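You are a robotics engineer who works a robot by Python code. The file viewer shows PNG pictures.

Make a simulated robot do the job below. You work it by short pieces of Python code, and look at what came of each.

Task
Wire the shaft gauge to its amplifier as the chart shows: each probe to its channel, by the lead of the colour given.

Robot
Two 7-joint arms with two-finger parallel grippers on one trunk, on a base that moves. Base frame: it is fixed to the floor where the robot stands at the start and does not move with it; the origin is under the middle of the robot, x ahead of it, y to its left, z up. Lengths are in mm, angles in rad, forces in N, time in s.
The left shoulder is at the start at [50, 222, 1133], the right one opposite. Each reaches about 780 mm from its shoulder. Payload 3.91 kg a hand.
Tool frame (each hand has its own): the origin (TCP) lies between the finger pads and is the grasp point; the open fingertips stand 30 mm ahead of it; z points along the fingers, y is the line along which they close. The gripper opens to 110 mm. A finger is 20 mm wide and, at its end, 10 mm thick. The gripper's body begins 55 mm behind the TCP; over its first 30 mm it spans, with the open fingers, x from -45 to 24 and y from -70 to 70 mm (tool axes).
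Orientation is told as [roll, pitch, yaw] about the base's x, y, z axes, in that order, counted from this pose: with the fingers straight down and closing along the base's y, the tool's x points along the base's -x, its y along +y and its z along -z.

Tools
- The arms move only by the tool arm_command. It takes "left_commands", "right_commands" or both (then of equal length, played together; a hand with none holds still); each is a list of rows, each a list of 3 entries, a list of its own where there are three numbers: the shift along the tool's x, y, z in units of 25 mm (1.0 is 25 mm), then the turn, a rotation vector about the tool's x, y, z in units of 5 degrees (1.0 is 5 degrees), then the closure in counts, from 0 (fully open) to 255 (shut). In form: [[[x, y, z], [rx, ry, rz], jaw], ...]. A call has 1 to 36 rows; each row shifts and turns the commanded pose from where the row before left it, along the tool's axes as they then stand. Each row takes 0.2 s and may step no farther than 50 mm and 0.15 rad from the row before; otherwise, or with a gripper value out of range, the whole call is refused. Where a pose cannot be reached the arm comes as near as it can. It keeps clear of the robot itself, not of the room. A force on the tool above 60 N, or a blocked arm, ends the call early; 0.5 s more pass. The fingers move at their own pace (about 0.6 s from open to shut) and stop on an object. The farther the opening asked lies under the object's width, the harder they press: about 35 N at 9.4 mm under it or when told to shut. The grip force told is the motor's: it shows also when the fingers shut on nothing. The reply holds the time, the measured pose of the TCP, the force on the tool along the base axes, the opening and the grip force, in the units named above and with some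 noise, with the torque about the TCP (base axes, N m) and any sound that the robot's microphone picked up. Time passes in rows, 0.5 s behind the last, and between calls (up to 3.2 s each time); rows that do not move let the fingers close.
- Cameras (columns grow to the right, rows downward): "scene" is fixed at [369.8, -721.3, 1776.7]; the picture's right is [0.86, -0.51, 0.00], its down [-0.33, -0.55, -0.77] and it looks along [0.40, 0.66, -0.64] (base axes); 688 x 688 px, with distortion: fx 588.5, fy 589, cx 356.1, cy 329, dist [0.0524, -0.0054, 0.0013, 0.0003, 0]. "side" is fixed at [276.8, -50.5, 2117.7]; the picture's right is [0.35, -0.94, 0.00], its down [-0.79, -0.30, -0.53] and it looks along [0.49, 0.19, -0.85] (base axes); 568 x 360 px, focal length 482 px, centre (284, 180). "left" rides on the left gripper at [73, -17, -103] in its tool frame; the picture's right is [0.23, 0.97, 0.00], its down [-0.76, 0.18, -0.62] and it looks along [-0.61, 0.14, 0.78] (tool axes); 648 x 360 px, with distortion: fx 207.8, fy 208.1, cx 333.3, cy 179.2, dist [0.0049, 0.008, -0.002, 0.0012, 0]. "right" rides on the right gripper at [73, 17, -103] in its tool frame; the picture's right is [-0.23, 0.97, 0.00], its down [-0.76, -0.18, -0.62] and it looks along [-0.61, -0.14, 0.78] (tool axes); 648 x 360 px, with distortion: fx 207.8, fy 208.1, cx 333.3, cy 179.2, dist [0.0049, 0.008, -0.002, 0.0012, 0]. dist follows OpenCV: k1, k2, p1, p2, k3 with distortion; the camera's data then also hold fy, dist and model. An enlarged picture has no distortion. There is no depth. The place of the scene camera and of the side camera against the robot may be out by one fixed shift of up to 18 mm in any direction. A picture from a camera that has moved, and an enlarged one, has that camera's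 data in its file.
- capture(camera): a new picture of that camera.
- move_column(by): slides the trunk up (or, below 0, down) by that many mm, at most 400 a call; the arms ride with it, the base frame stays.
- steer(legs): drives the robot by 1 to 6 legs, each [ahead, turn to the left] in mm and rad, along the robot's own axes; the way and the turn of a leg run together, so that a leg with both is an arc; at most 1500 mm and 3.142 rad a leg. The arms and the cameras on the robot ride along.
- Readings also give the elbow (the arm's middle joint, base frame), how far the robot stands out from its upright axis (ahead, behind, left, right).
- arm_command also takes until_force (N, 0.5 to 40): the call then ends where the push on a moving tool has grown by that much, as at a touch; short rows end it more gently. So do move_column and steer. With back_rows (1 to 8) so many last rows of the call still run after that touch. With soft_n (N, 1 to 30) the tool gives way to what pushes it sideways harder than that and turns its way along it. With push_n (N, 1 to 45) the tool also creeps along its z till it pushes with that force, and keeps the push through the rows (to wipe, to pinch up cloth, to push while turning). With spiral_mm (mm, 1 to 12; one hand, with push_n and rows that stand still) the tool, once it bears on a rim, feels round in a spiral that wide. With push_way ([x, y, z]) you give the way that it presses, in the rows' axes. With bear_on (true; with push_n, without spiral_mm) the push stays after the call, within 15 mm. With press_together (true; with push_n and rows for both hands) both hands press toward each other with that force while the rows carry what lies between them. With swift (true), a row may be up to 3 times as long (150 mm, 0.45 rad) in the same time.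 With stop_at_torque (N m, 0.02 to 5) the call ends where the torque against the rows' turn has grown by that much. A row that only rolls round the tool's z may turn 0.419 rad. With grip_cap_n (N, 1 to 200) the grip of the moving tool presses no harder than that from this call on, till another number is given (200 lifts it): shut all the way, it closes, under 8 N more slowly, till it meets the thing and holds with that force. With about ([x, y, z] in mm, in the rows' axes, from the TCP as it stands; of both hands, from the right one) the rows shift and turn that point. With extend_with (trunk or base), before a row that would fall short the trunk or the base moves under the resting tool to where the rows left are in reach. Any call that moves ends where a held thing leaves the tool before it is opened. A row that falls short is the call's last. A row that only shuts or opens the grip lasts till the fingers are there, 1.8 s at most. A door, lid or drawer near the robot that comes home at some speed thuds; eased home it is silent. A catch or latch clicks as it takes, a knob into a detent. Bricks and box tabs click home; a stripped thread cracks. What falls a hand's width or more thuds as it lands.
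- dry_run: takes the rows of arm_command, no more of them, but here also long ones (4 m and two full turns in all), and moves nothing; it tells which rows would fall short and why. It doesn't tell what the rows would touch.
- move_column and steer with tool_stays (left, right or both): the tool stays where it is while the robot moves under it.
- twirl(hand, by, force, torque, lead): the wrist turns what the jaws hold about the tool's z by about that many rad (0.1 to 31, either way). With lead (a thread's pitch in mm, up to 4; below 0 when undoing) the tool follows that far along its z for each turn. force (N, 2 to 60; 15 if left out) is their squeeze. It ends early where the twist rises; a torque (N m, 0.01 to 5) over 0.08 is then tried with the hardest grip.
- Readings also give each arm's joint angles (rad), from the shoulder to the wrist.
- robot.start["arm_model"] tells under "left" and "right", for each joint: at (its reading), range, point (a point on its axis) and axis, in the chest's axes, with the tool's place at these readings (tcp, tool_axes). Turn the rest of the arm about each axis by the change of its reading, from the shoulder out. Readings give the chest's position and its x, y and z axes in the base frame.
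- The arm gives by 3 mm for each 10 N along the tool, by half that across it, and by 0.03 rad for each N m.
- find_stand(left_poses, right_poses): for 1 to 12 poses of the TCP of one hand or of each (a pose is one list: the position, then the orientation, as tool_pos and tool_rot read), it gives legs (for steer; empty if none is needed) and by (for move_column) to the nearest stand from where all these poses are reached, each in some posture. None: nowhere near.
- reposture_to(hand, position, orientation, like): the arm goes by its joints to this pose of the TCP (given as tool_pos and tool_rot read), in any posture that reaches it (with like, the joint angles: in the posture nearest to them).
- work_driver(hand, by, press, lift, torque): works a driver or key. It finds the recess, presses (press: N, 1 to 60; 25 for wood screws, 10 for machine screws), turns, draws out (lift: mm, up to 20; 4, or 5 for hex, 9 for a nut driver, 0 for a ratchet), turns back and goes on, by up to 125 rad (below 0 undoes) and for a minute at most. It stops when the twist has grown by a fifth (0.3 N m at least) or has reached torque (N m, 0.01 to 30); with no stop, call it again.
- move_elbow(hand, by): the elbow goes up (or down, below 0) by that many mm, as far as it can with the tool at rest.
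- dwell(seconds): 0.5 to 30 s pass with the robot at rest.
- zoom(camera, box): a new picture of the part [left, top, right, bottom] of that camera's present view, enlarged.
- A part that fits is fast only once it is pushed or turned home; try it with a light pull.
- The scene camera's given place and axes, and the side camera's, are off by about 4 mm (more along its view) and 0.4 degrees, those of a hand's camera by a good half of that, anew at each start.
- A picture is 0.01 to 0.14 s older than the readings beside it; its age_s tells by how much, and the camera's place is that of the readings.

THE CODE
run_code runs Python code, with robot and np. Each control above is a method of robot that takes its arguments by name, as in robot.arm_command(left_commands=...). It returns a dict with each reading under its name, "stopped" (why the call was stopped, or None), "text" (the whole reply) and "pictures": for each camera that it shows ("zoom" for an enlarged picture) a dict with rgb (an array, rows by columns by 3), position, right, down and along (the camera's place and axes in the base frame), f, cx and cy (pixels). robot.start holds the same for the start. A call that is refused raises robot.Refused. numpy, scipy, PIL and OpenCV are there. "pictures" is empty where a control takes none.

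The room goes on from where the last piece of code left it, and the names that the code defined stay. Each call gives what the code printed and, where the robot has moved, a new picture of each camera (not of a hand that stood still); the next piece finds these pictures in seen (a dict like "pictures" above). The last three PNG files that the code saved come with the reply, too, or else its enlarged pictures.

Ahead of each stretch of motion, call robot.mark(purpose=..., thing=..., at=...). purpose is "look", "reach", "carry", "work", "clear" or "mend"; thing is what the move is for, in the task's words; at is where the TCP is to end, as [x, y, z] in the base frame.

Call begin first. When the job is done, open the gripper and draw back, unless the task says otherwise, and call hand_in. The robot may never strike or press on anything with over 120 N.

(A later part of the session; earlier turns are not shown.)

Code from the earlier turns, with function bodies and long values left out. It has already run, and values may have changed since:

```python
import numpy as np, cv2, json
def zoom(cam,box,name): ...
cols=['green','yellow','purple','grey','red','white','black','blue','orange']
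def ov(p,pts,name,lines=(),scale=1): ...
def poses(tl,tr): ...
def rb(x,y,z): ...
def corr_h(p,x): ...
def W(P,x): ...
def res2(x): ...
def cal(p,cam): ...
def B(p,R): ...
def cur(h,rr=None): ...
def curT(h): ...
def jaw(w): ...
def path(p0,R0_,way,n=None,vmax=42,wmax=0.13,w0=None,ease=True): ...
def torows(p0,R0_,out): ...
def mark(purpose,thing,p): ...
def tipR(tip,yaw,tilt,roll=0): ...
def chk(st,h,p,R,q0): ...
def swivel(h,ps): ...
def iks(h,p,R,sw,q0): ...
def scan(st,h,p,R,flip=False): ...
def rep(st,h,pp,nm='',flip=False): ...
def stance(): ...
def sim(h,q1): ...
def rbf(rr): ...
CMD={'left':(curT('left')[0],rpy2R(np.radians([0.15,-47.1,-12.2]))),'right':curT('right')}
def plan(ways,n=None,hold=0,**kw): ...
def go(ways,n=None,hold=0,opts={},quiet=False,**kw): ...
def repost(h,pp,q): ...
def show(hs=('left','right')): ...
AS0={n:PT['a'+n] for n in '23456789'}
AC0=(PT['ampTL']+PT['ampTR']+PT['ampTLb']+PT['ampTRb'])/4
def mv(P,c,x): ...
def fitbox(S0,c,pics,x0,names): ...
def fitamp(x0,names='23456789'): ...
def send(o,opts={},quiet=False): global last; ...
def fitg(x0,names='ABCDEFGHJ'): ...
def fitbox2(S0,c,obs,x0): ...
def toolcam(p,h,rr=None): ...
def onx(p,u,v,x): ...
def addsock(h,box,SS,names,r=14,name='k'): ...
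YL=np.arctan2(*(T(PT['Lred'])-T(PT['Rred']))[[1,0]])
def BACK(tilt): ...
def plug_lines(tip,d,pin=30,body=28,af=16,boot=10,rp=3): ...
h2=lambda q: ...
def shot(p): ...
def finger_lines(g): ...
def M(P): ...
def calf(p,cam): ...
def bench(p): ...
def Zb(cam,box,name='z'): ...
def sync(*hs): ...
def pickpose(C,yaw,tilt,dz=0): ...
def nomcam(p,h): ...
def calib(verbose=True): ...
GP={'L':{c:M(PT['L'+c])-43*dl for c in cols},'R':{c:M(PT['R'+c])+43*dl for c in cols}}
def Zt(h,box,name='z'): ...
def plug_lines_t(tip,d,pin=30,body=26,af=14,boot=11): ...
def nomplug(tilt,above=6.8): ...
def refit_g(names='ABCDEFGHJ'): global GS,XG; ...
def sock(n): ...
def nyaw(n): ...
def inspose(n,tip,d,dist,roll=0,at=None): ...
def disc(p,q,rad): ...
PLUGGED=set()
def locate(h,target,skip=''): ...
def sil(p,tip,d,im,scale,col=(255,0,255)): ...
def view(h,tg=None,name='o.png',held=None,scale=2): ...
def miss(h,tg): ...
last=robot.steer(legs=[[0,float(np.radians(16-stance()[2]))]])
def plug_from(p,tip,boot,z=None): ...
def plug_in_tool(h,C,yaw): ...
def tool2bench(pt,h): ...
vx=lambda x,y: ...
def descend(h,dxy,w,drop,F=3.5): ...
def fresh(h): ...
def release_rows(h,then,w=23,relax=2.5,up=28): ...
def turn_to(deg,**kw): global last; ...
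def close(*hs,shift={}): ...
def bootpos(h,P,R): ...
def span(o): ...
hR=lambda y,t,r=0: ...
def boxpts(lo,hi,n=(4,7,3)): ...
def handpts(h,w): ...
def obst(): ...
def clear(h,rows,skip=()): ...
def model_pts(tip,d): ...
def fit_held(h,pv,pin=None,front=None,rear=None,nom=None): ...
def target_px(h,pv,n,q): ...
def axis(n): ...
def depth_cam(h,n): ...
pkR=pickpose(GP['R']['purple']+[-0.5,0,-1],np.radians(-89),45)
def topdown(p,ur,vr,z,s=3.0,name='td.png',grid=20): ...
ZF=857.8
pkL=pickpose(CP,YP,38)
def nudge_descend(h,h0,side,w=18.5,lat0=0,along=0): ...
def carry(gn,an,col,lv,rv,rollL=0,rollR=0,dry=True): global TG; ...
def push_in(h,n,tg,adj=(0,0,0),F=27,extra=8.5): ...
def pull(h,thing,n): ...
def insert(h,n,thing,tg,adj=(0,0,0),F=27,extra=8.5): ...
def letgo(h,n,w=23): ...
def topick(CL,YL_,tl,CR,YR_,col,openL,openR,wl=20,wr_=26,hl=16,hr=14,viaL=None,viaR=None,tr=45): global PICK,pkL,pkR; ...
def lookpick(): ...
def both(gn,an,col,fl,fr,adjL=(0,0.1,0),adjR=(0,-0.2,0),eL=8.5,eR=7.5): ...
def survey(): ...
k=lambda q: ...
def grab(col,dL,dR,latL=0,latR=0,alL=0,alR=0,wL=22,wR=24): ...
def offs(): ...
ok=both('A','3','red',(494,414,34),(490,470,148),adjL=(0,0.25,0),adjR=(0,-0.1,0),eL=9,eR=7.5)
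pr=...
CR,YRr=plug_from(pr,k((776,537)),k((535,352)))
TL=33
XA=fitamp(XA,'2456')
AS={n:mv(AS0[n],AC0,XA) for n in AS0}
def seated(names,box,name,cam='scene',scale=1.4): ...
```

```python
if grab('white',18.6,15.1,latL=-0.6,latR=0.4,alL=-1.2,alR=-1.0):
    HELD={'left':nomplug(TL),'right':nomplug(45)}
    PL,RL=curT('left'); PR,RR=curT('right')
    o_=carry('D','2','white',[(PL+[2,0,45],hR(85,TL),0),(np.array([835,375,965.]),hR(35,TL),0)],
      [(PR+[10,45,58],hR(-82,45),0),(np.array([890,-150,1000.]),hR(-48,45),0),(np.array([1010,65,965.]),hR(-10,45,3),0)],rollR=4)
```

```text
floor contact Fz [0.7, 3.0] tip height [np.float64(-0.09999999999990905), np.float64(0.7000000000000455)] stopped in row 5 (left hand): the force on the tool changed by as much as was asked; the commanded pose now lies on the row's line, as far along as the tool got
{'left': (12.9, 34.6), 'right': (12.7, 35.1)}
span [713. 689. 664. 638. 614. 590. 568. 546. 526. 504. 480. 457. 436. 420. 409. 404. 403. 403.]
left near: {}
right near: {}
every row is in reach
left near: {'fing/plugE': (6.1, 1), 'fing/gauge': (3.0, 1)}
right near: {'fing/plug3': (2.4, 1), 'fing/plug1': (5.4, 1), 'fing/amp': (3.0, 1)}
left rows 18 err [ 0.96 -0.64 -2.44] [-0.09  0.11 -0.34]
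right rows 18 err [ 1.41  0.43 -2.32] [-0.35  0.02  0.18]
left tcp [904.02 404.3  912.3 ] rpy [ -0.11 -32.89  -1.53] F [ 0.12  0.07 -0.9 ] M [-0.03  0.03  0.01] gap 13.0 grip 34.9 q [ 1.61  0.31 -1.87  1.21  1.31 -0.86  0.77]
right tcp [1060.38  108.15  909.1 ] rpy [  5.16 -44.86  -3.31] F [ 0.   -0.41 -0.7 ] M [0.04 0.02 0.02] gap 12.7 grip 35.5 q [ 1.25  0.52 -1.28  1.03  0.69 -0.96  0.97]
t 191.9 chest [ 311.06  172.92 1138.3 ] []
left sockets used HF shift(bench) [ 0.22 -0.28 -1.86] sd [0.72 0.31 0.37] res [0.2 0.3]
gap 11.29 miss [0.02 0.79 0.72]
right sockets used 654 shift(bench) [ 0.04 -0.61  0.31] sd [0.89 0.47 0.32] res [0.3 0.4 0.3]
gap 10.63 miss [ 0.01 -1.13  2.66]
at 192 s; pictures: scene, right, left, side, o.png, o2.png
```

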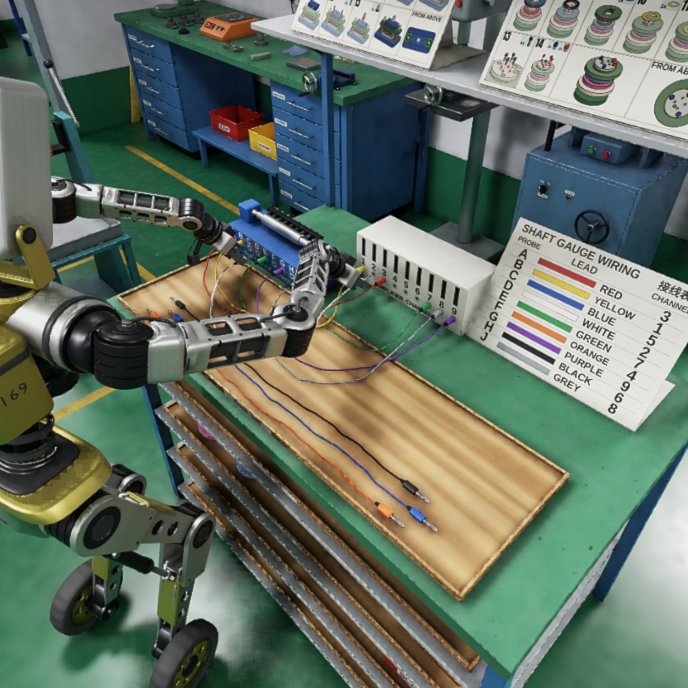

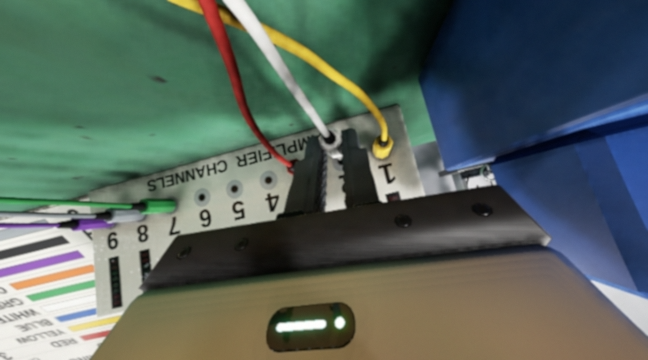

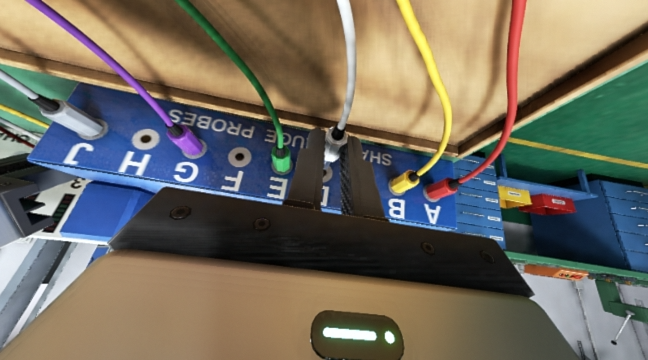

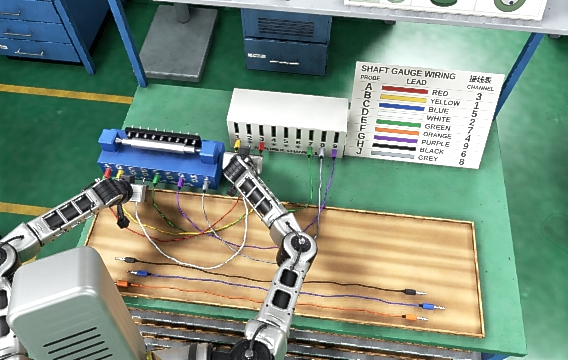

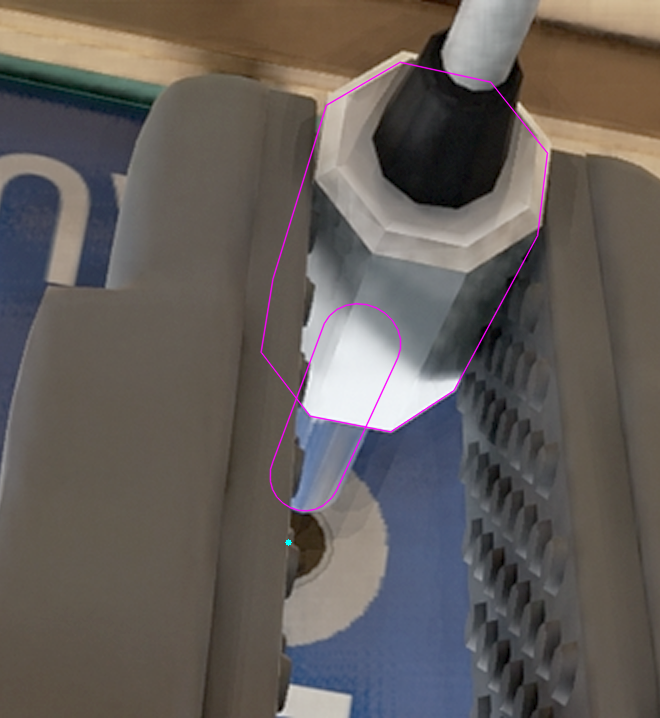

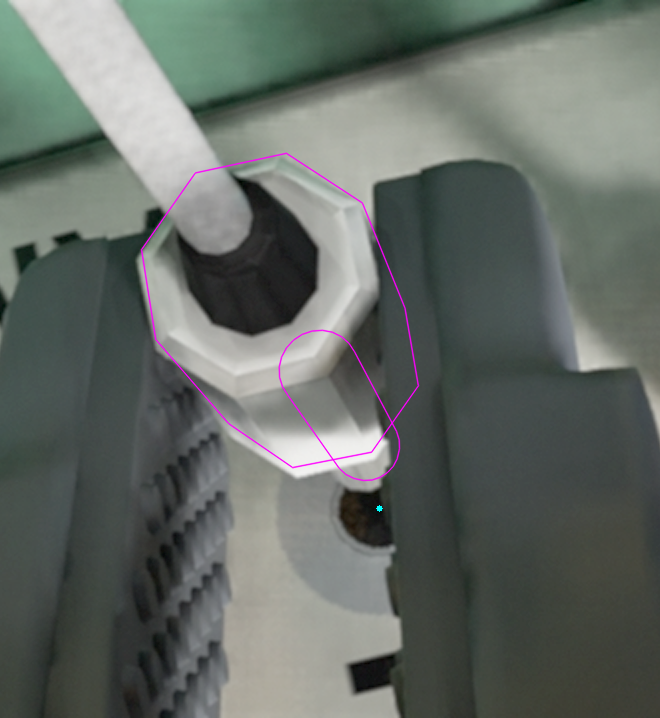

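```python
ok=both('D','2','white',(514,433,51),(491,477,158),adjL=(0,-0.2,0.1),adjR=(0,-0.2,0),eL=8.5,eR=7.5)
LEFT=cols[6:]
if ok: pb,pr=survey(); zoom('side',[95,215,255,316],'c')
```

```text
held: up 0.19 pitch 0.9 along -1.18 res [ 0.59 -1.54  0.94]
held: up 0.54 pitch 0.7 along -0.21 res [ 0.26 -0.62  0.28]
depth 28.5 lateral [-0.02 -0.85  2.91] F [-23.19   0.68   4.2 ] q4 0.82 ['heard: snap']
left sockets used HFC shift(bench) [ 0.85 -1.23  0.29] sd [0.24 0.11 0.15] res [0.3 0.5 0.3]
camera depth 27.9
pull: push before 23.2 back 12.3 pull 8.5 moved 0.4 None []
left sockets used HFC shift(bench) [ 2.16 -0.06 -0.08] sd [0.25 0.12 0.16] res [0.4 0.8 0.4]
camera depth 27.7
HOLDS
right sockets used 654 shift(bench) [-0.55  0.12  0.16] sd [0.88 0.46 0.32] res [0.2 0.3 0.1]
right target moved in the tool frame by [ 0.12  0.32 -0.19]
gap 10.64 miss [-0.02 -0.74  1.52]
depth 31.4 lateral [-0.    0.47  0.26] F [-6.81 -0.51  3.8 ] q4 0.606 ['heard: snap', 'stopped in row 12 (right hand): the force on the tool change']
right sockets used 654 shift(bench) [0.92 0.57 0.54] sd [0.76 0.44 0.32] res [0.3 0.5 0.2]
camera depth 29.9
pull: push before 6.8 back 5.2 pull 9.5 moved -2.3 None []
right sockets used 654 shift(bench) [0.28 0.95 1.49] sd [0.77 0.44 0.31] res [0.4 0.5 0.2]
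camera depth 28.5
HOLDS
at 200 s; pictures: scene, right, left, side, td2.png, td3.png, c.png
```

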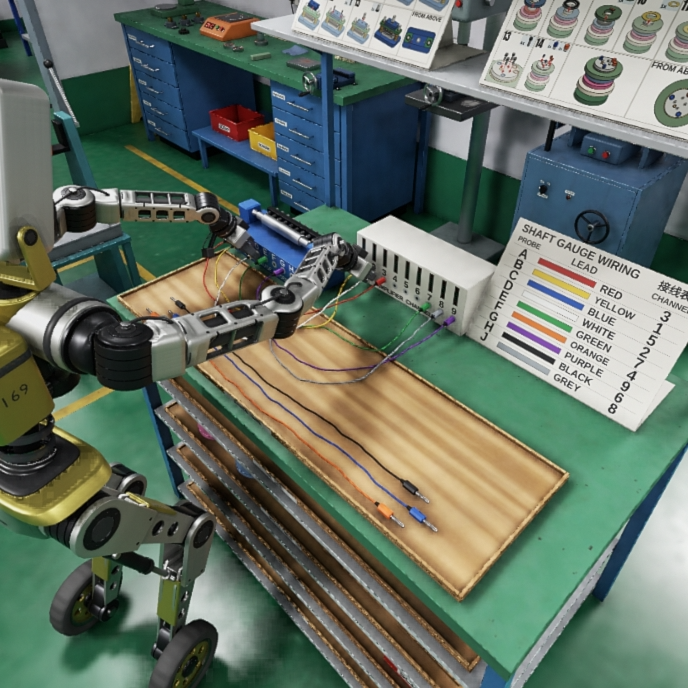

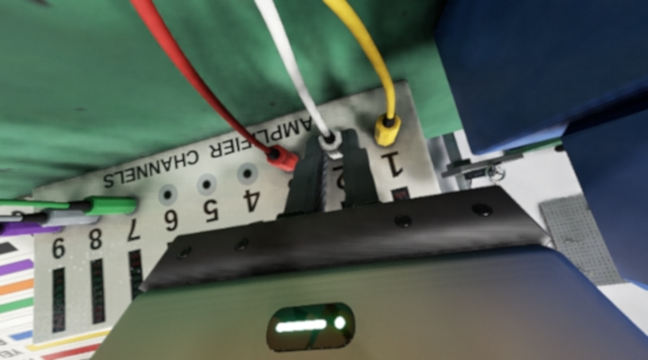

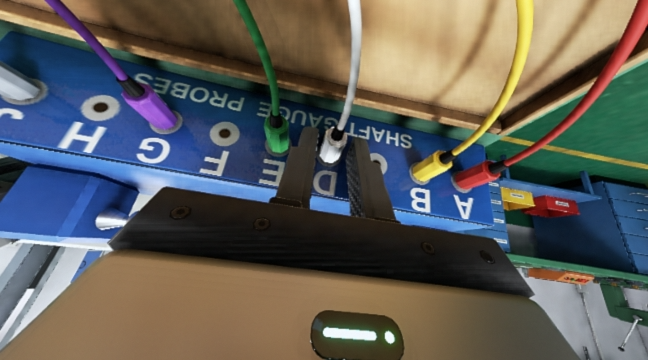

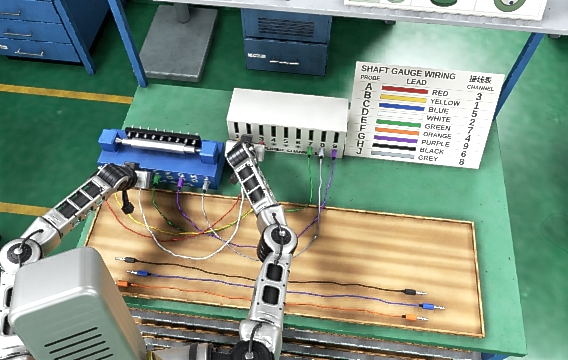

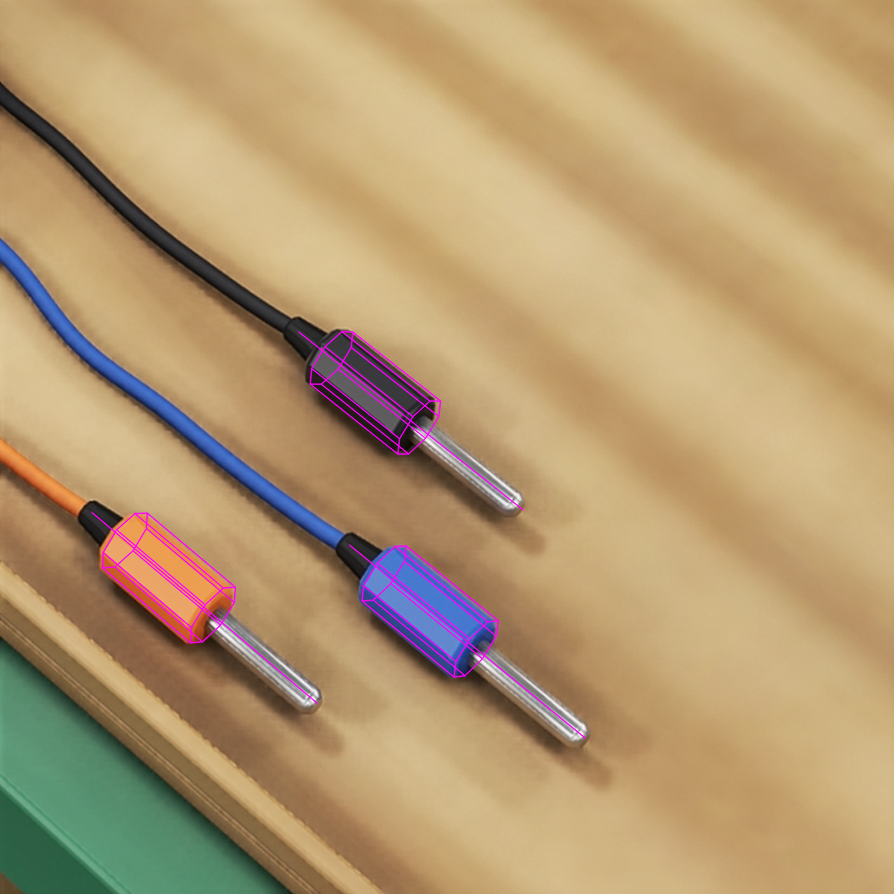

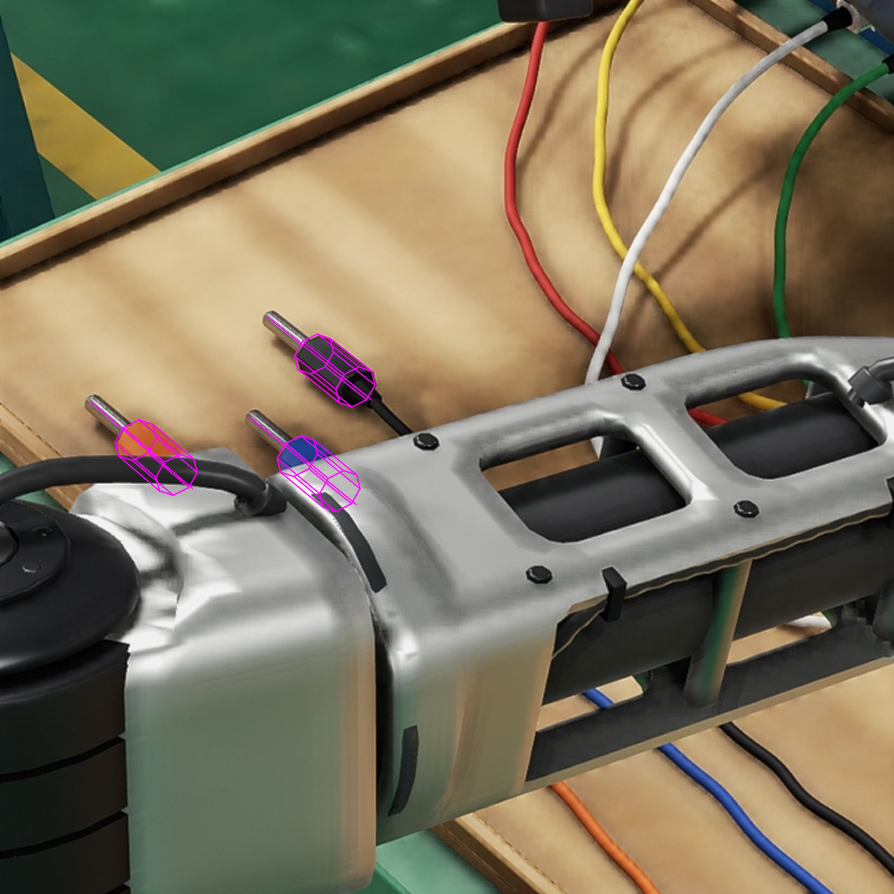

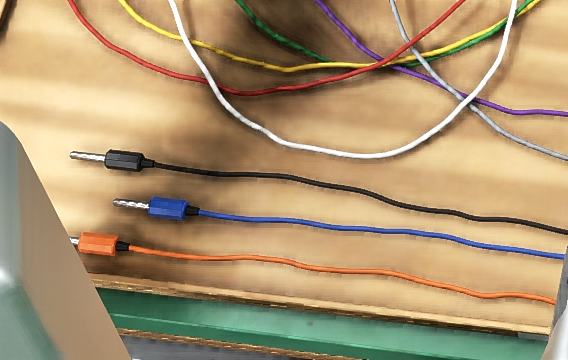

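```python
import inspect
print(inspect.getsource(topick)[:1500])
sync('left'); TL=35
res=topick(GP['L']['black']+[0.3,0.5,0],YL,TL, GP['R']['black']+[-0.3,1,-0.7], np.radians(-89.6),'black',None,'2',wl=24)
if res is None: offs()
```

```text
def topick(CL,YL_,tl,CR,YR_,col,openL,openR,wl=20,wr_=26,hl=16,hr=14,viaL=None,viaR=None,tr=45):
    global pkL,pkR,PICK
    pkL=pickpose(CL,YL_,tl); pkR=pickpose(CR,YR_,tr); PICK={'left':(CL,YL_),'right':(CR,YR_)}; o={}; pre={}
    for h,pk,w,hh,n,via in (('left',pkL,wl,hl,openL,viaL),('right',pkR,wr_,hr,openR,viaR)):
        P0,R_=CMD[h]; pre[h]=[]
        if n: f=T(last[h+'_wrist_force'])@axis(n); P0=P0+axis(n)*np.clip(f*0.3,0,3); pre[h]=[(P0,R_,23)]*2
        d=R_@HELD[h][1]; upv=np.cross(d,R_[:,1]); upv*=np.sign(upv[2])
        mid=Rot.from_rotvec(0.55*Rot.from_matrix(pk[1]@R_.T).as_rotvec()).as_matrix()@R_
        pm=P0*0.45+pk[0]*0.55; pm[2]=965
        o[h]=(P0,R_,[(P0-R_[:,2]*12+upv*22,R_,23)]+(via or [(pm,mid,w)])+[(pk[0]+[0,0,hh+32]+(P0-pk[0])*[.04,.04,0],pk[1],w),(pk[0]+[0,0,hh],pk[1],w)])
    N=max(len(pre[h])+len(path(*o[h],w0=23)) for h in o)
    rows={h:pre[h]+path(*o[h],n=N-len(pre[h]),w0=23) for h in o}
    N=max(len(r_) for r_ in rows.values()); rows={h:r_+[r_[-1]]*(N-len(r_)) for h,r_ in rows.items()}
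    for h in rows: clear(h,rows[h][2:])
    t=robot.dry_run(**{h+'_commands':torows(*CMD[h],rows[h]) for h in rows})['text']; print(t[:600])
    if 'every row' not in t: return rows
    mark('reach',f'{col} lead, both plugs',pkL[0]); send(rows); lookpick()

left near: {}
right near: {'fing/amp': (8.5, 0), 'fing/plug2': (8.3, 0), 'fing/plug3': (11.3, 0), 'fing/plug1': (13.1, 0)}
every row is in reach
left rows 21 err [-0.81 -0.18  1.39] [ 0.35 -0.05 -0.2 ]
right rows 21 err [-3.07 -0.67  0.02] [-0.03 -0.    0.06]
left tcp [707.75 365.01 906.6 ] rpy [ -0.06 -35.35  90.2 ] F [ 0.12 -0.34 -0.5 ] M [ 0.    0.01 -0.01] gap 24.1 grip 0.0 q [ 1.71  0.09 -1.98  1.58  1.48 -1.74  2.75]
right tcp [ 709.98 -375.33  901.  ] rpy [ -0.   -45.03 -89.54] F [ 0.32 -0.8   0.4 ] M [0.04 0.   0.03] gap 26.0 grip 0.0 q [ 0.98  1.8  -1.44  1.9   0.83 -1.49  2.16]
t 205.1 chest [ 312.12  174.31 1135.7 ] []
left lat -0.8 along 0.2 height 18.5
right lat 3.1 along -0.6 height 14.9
at 205 s; pictures: scene, right, left, side, o.png, o2.png, a.png
```

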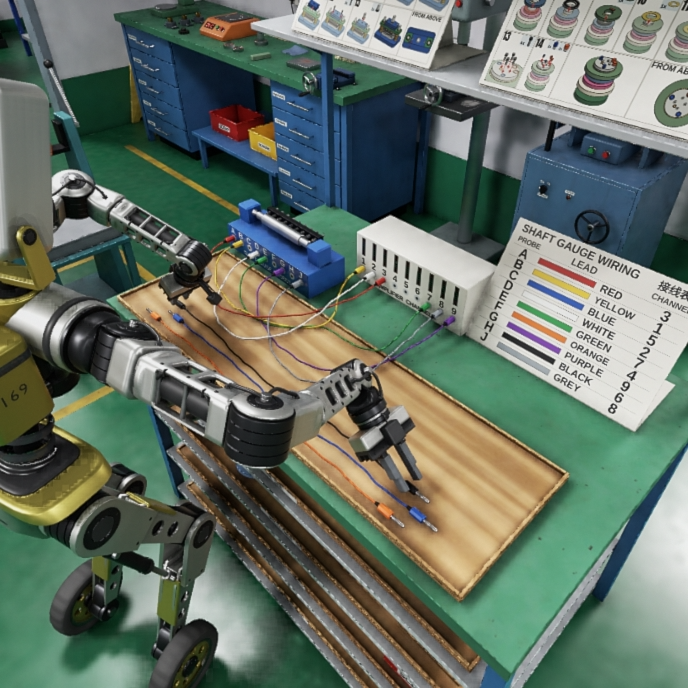

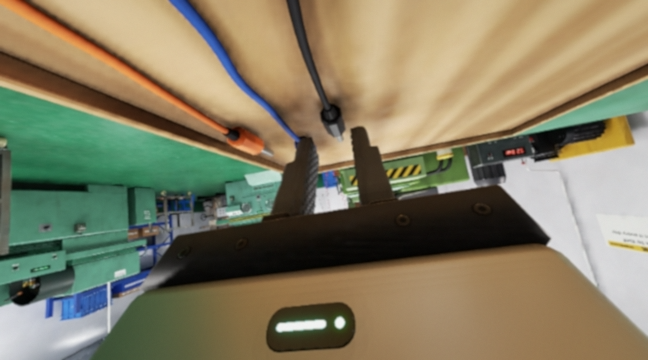

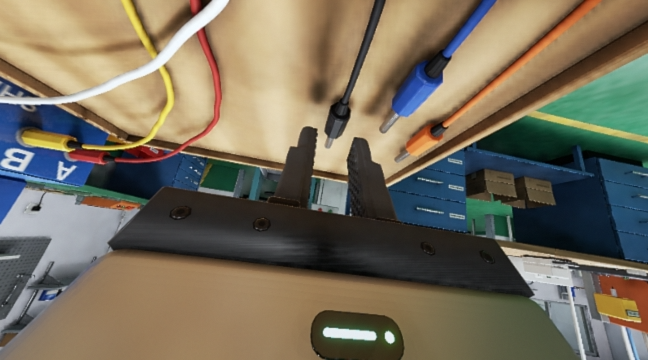

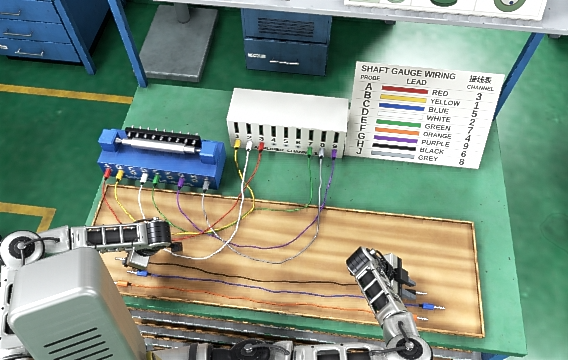

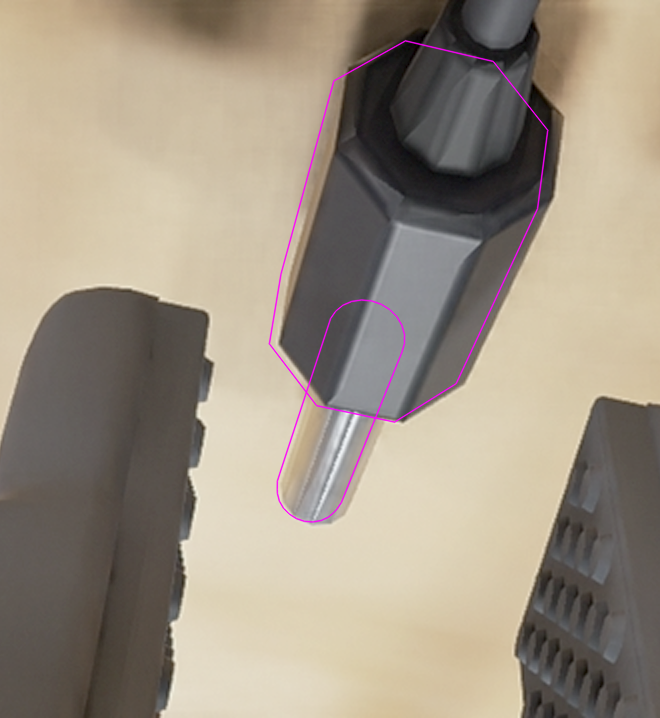

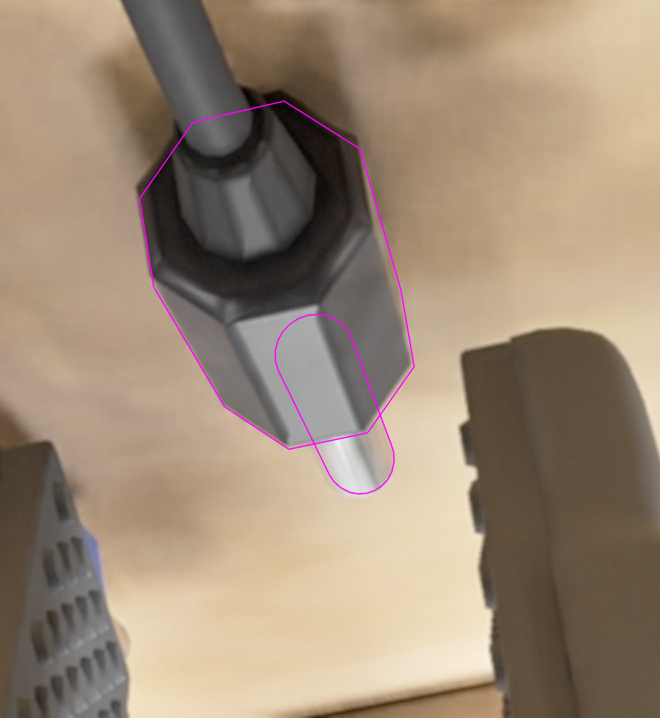

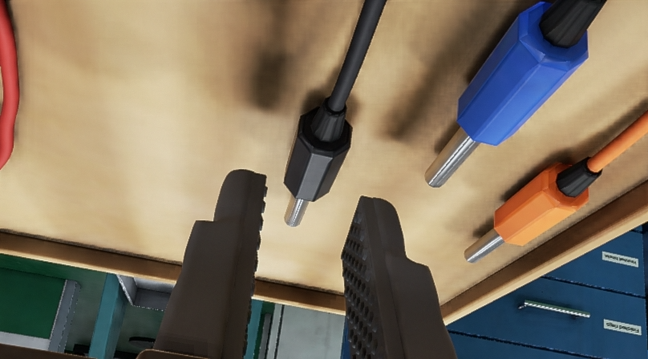

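```python
try:
    seated('123789',[345,235,465,355],'a.png'); seated('ABDEGJ',[205,215,325,335],'b.png')
except Exception as e: print(e)
```

```text
at 205 s; pictures: a.png, b.png
```

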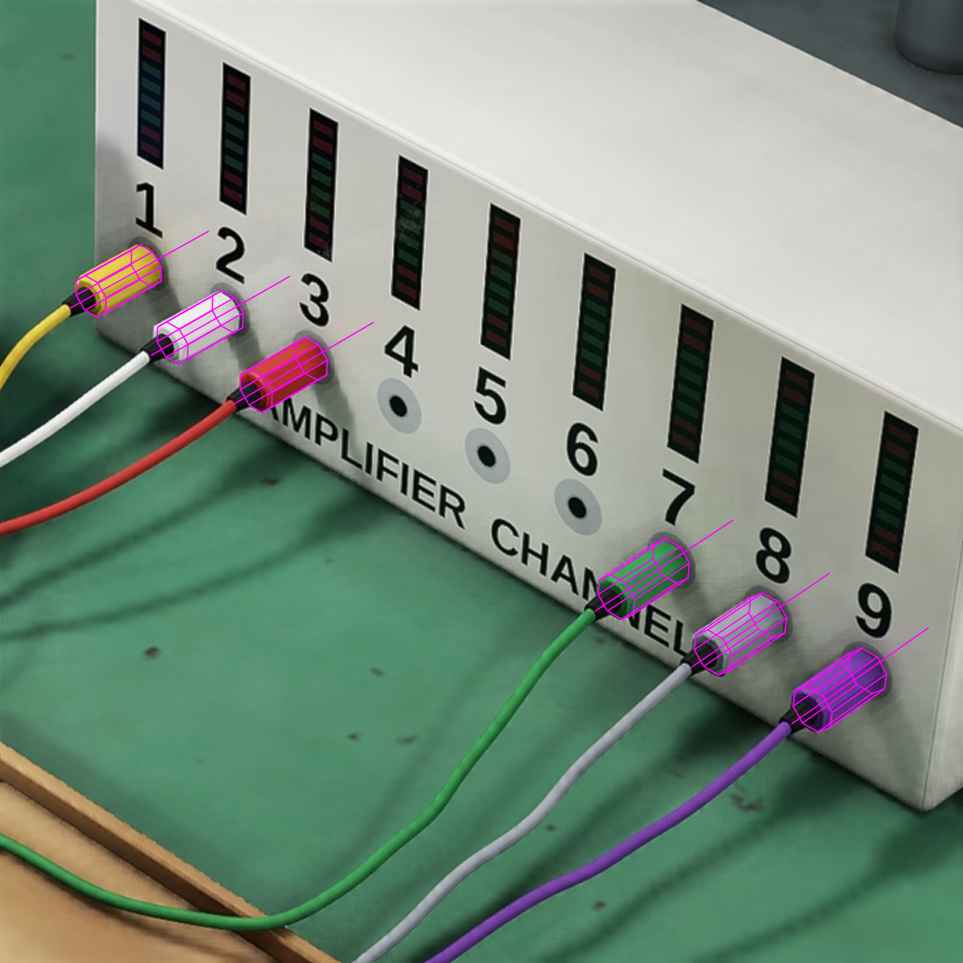

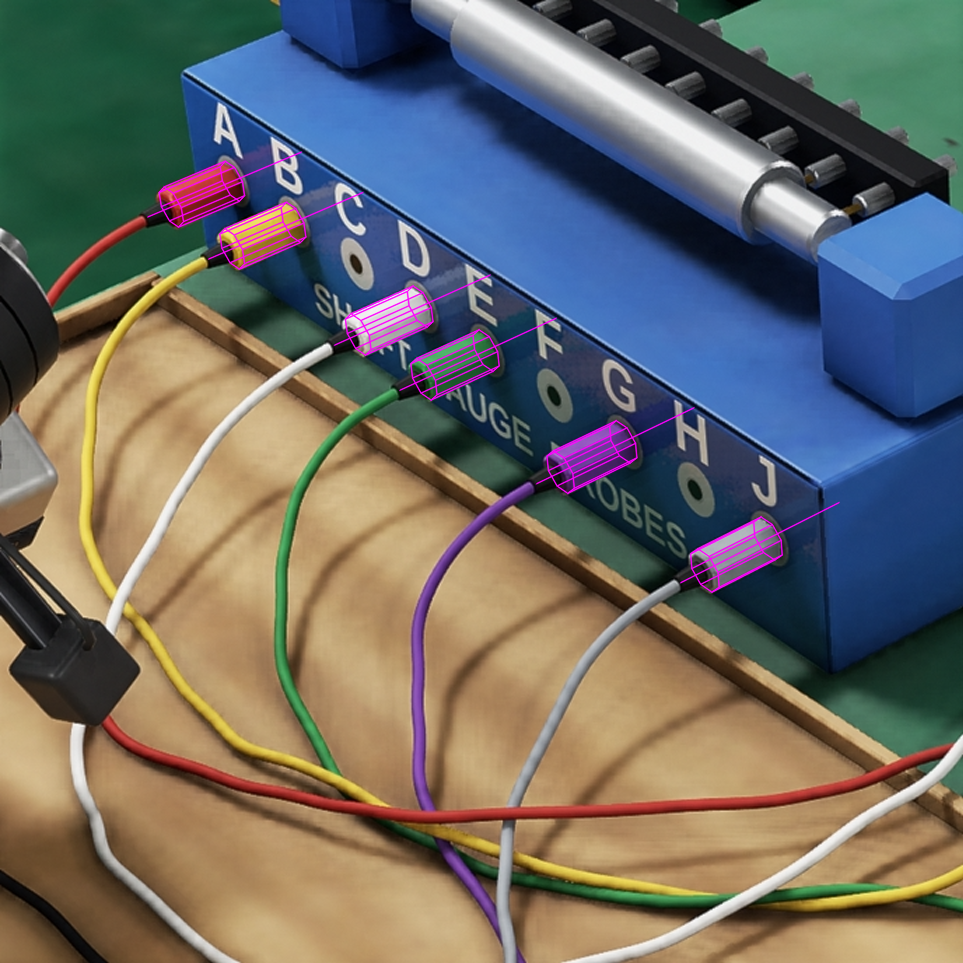

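```python
print(sock('H'),sock('6'))
if grab('black',19.0,15.1,latL=-0.2,latR=2.9,alL=0.2,alR=-0.6,wL=22,wR=24):
    HELD={'left':nomplug(TL),'right':nomplug(45)}; PL,RL=curT('left'); PR,RR=curT('right')
    res=carry('H','6','black',[(PL+[2,0,45],hR(85,TL),0),(np.array([835,sock('H')[1]+30,965.]),hR(35,TL),0)],[(PR+[10,45,58],hR(-82,45),0),(np.array([890,-200,1000.]),hR(-48,45),0),(np.array([1010,sock('6')[1]-40,965.]),hR(-10,45),0)])
```

```text
[969.55 251.45 890.86] [1132.61  -42.92  890.14]
floor contact Fz [-0.2, 0.8] tip height [np.float64(0.8000000000000682), np.float64(0.6000000000000227)] stopped in row 5 (left hand): the force on the tool changed by as much as was asked; the commanded pose now lies on the row's line, as far along as the tool got
{'left': (12.7, 35.7), 'right': (12.9, 34.8)}
span [712. 688. 661. 630. 598. 567. 537. 509. 484. 465. 448. 433. 421. 412. 407. 405.]
left near: {}
right near: {}
every row is in reach
left near: {'fing/plugG': (5.5, 1), 'fing/plugJ': (5.6, 1), 'fing/gauge': (2.9, 1)}
right near: {'fing/plug7': (3.5, 1), 'fing/amp': (3.0, 1)}
left rows 16 err [0.82 2.17 0.83] [-0.14 -0.12 -0.09]
right rows 16 err [-0.15 -2.78  2.08] [ 0.16 -0.21 -0.32]
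left tcp [899.99 255.15 915.2 ] rpy [ -0.17 -35.12  -1.24] F [-0.04 -0.61  0.8 ] M [ 0.02 -0.   -0.01] gap 12.7 grip 34.8 q [ 1.62 -0.04 -1.9   1.13  1.21 -0.93  1.09]
right tcp [1059.18  -45.9   913.7 ] rpy [  0.23 -45.21  -0.33] F [1.04 0.47 0.1 ] M [-0.    0.03 -0.01] gap 12.8 grip 34.5 q [ 1.16  0.84 -1.16  1.15  0.81 -0.89  0.71]
t 211.6 chest [ 310.79  173.91 1138.2 ] []
left sockets used FC shift(bench) [ 1.08  0.63 -0.06] sd [0.84 0.41 0.38] res [0.1 0.1]
gap 12.24 miss [-0.03 -1.36 -1.04]
right sockets used 54 shift(bench) [ 0.74 -1.26  1.68] sd [1.03 0.24 0.29] res [0. 0.]
gap 12.81 miss [ 0.01  1.87 -0.66]
at 212 s; pictures: scene, right, left, side, o.png, o2.png
```

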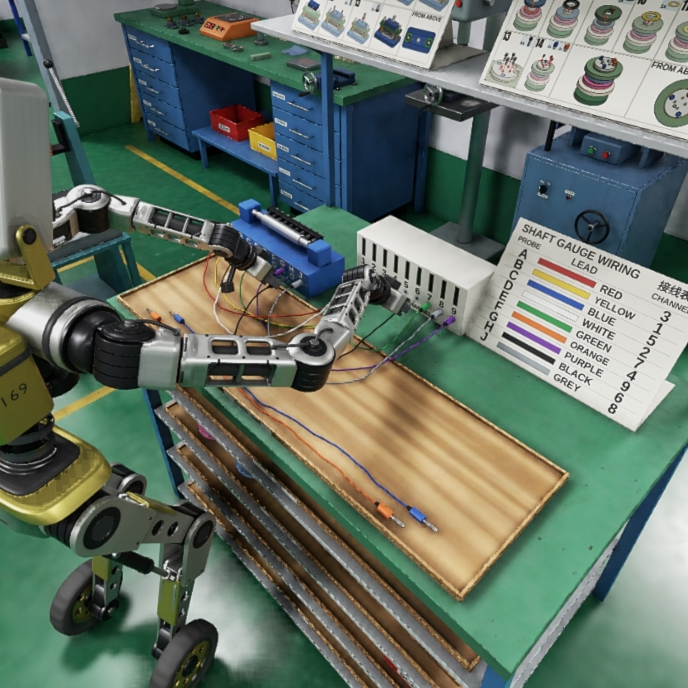

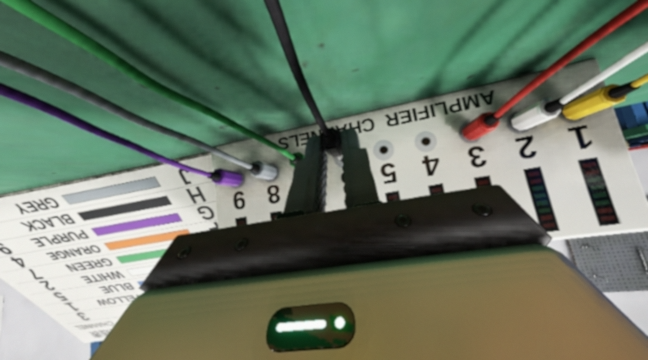

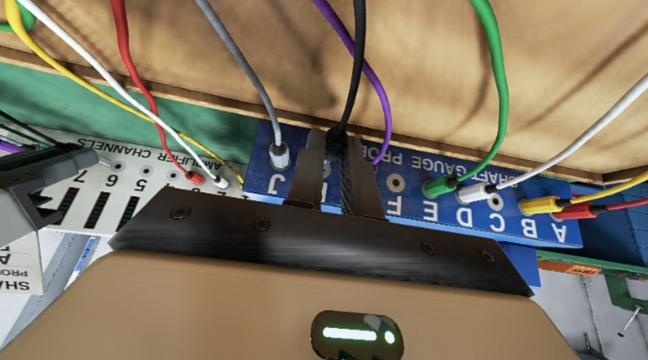

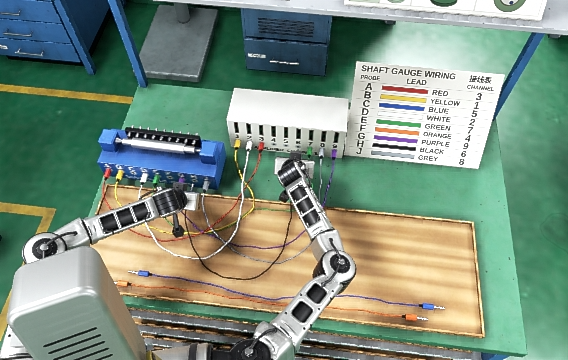

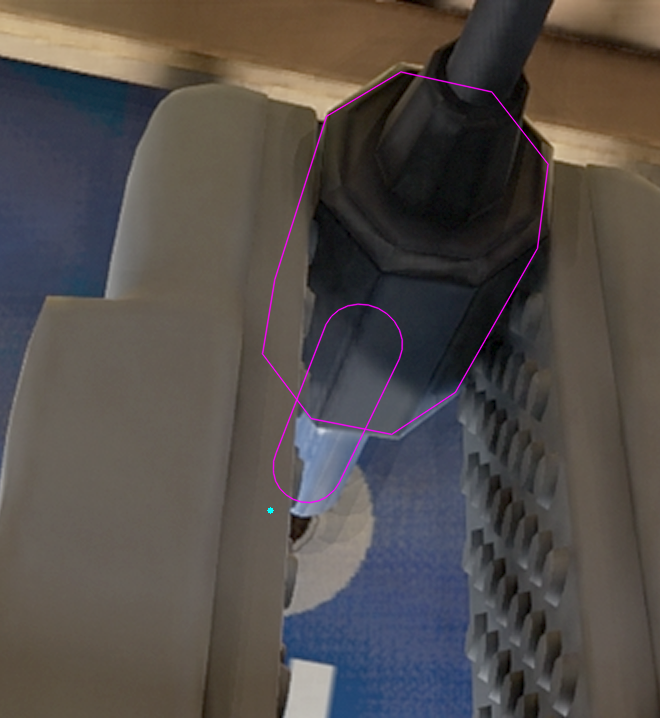

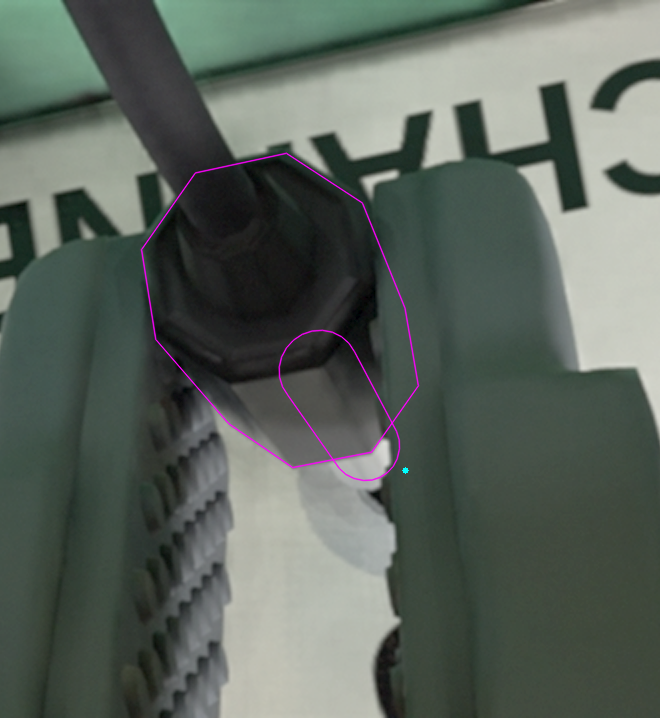

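```python
print(both('H','6','black',(516,439,63),(489,469,153),adjL=(0,0,0),adjR=(0,-0.2,0),eL=8.5,eR=7.5))
```

```text
held: up 0.15 pitch 2.0 along -0.79 res [ 0.37 -1.03  0.64]
held: up -0.04 pitch 0.9 along 0.36 res [-0.33  0.66 -0.33]
depth 28.7 lateral [-0.03 -1.15  0.18] F [-25.24   2.41   4.7 ] q4 0.644 ['heard: snap']
left sockets used FC shift(bench) [ 0.91 -0.33 -0.03] sd [0.75 0.42 0.42] res [0. 0.]
camera depth 28.9
pull: push before 25.3 back 12.0 pull 5.9 moved 0.8 None []
left sockets used FC shift(bench) [ 1.95 -1.46  0.41] sd [0.77 0.42 0.41] res [0.1 0. ]
camera depth 29.3
HOLDS
right sockets used 54 shift(bench) [ 1.13 -0.57  0.78] sd [1.02 0.25 0.29] res [0.1 0.2]
right target moved in the tool frame by [ 0.16  0.31 -0.36]
gap 12.06 miss [ 0.03  2.18 -1.42]
depth 27.5 lateral [-0.    0.25 -0.4 ] F [-8.55  1.25  4.1 ] q4 0.768 ['heard: snap', 'stopped in row 12 (right hand): the force on the tool change']
right sockets used 54 shift(bench) [ 0.43 -0.5   0.45] sd [0.72 0.21 0.27] res [0.1 0.1]
camera depth 28.2
pull: push before 8.5 back 5.8 pull 9.7 moved -1.3 None []
right sockets used 54 shift(bench) [-0.21 -0.64  1.14] sd [0.73 0.21 0.26] res [0.1 0.1]
camera depth 27.9
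HOLDS
True
at 220 s; pictures: scene, right, left, side, 495_zoom.png, 498_zoom.png, 501_zoom.png
```

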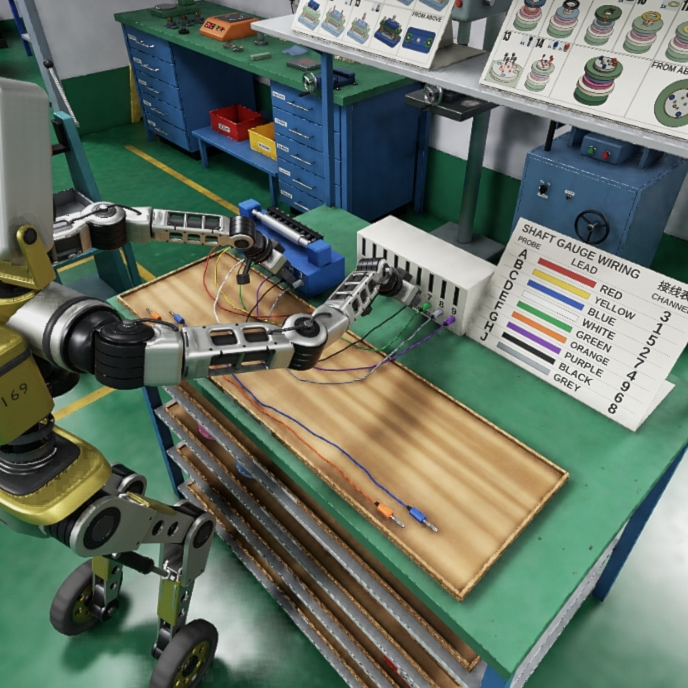

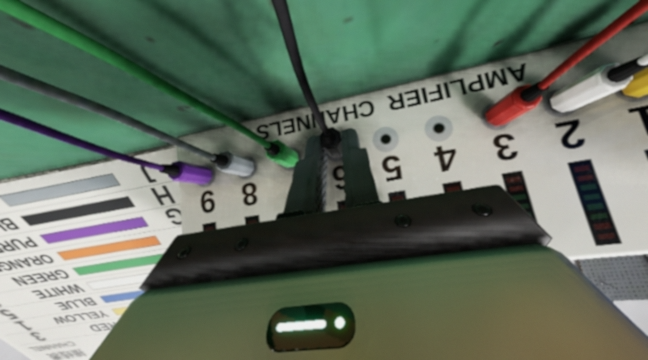

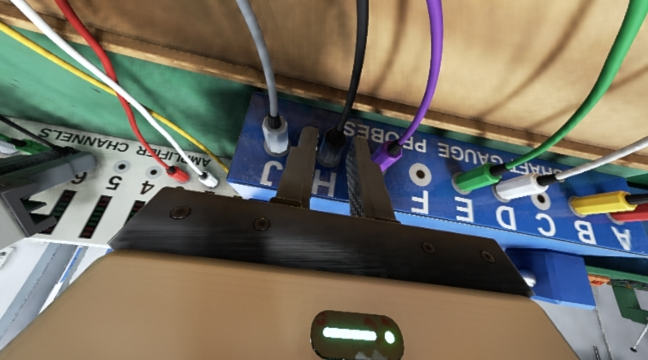

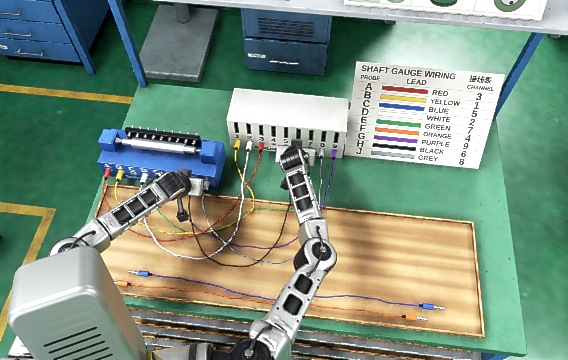

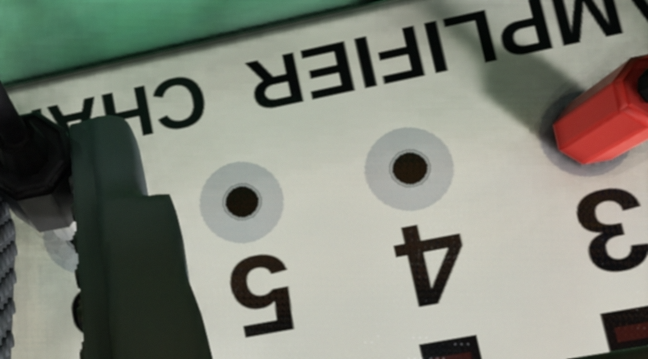

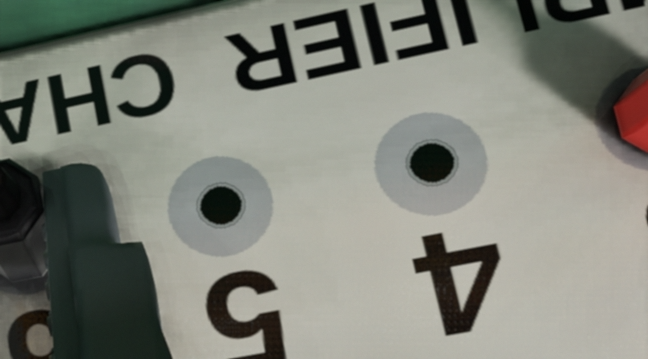

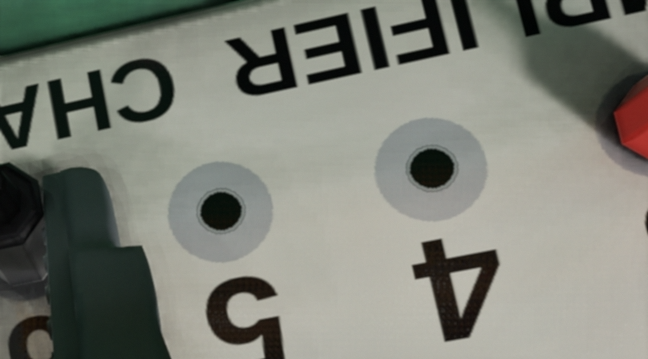

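```python
sync('left'); TL=33
res=topick(GP['L']['blue']+[0.8,0.5,0],YL,TL, GP['R']['blue']+[0,0.3,-0.7], np.radians(-89.6),'blue',None,'6',wl=24)
if res is None: offs()
```

```text
left near: {}
right near: {'fing/amp': (11.8, 0), 'fing/plug7': (12.6, 0), 'fing/plug6': (10.2, 0)}
every row is in reach
left rows 19 err [-0.09  2.32  1.25] [-0.05 -0.    0.18]
right rows 19 err [ 2.67 -0.05 -1.49] [-0.27  0.28 -0.05]
left tcp [674.88 322.76 906.8 ] rpy [  0.   -32.95  90.54] F [-0.9   0.11  0.6 ] M [-0.03  0.01  0.01] gap 22.7 grip 0.0 q [ 1.76  0.01 -2.    1.66  1.59 -1.69  2.9 ]
right tcp [ 682.57 -420.55  899.5 ] rpy [ -0.4  -45.26 -89.36] F [ 0.77  0.22 -0.6 ] M [ 0.02  0.03 -0.02] gap 25.1 grip 0.1 q [ 0.88  1.9  -1.45  1.85  0.84 -1.32  2.12]
t 224.5 chest [ 310.39  175.24 1136.8 ] []
left lat -0.1 along -2.3 height 18.4
right lat -2.7 along -0.1 height 13.5
at 224 s; pictures: scene, right, left, side, o.png, o2.png, a.png
```

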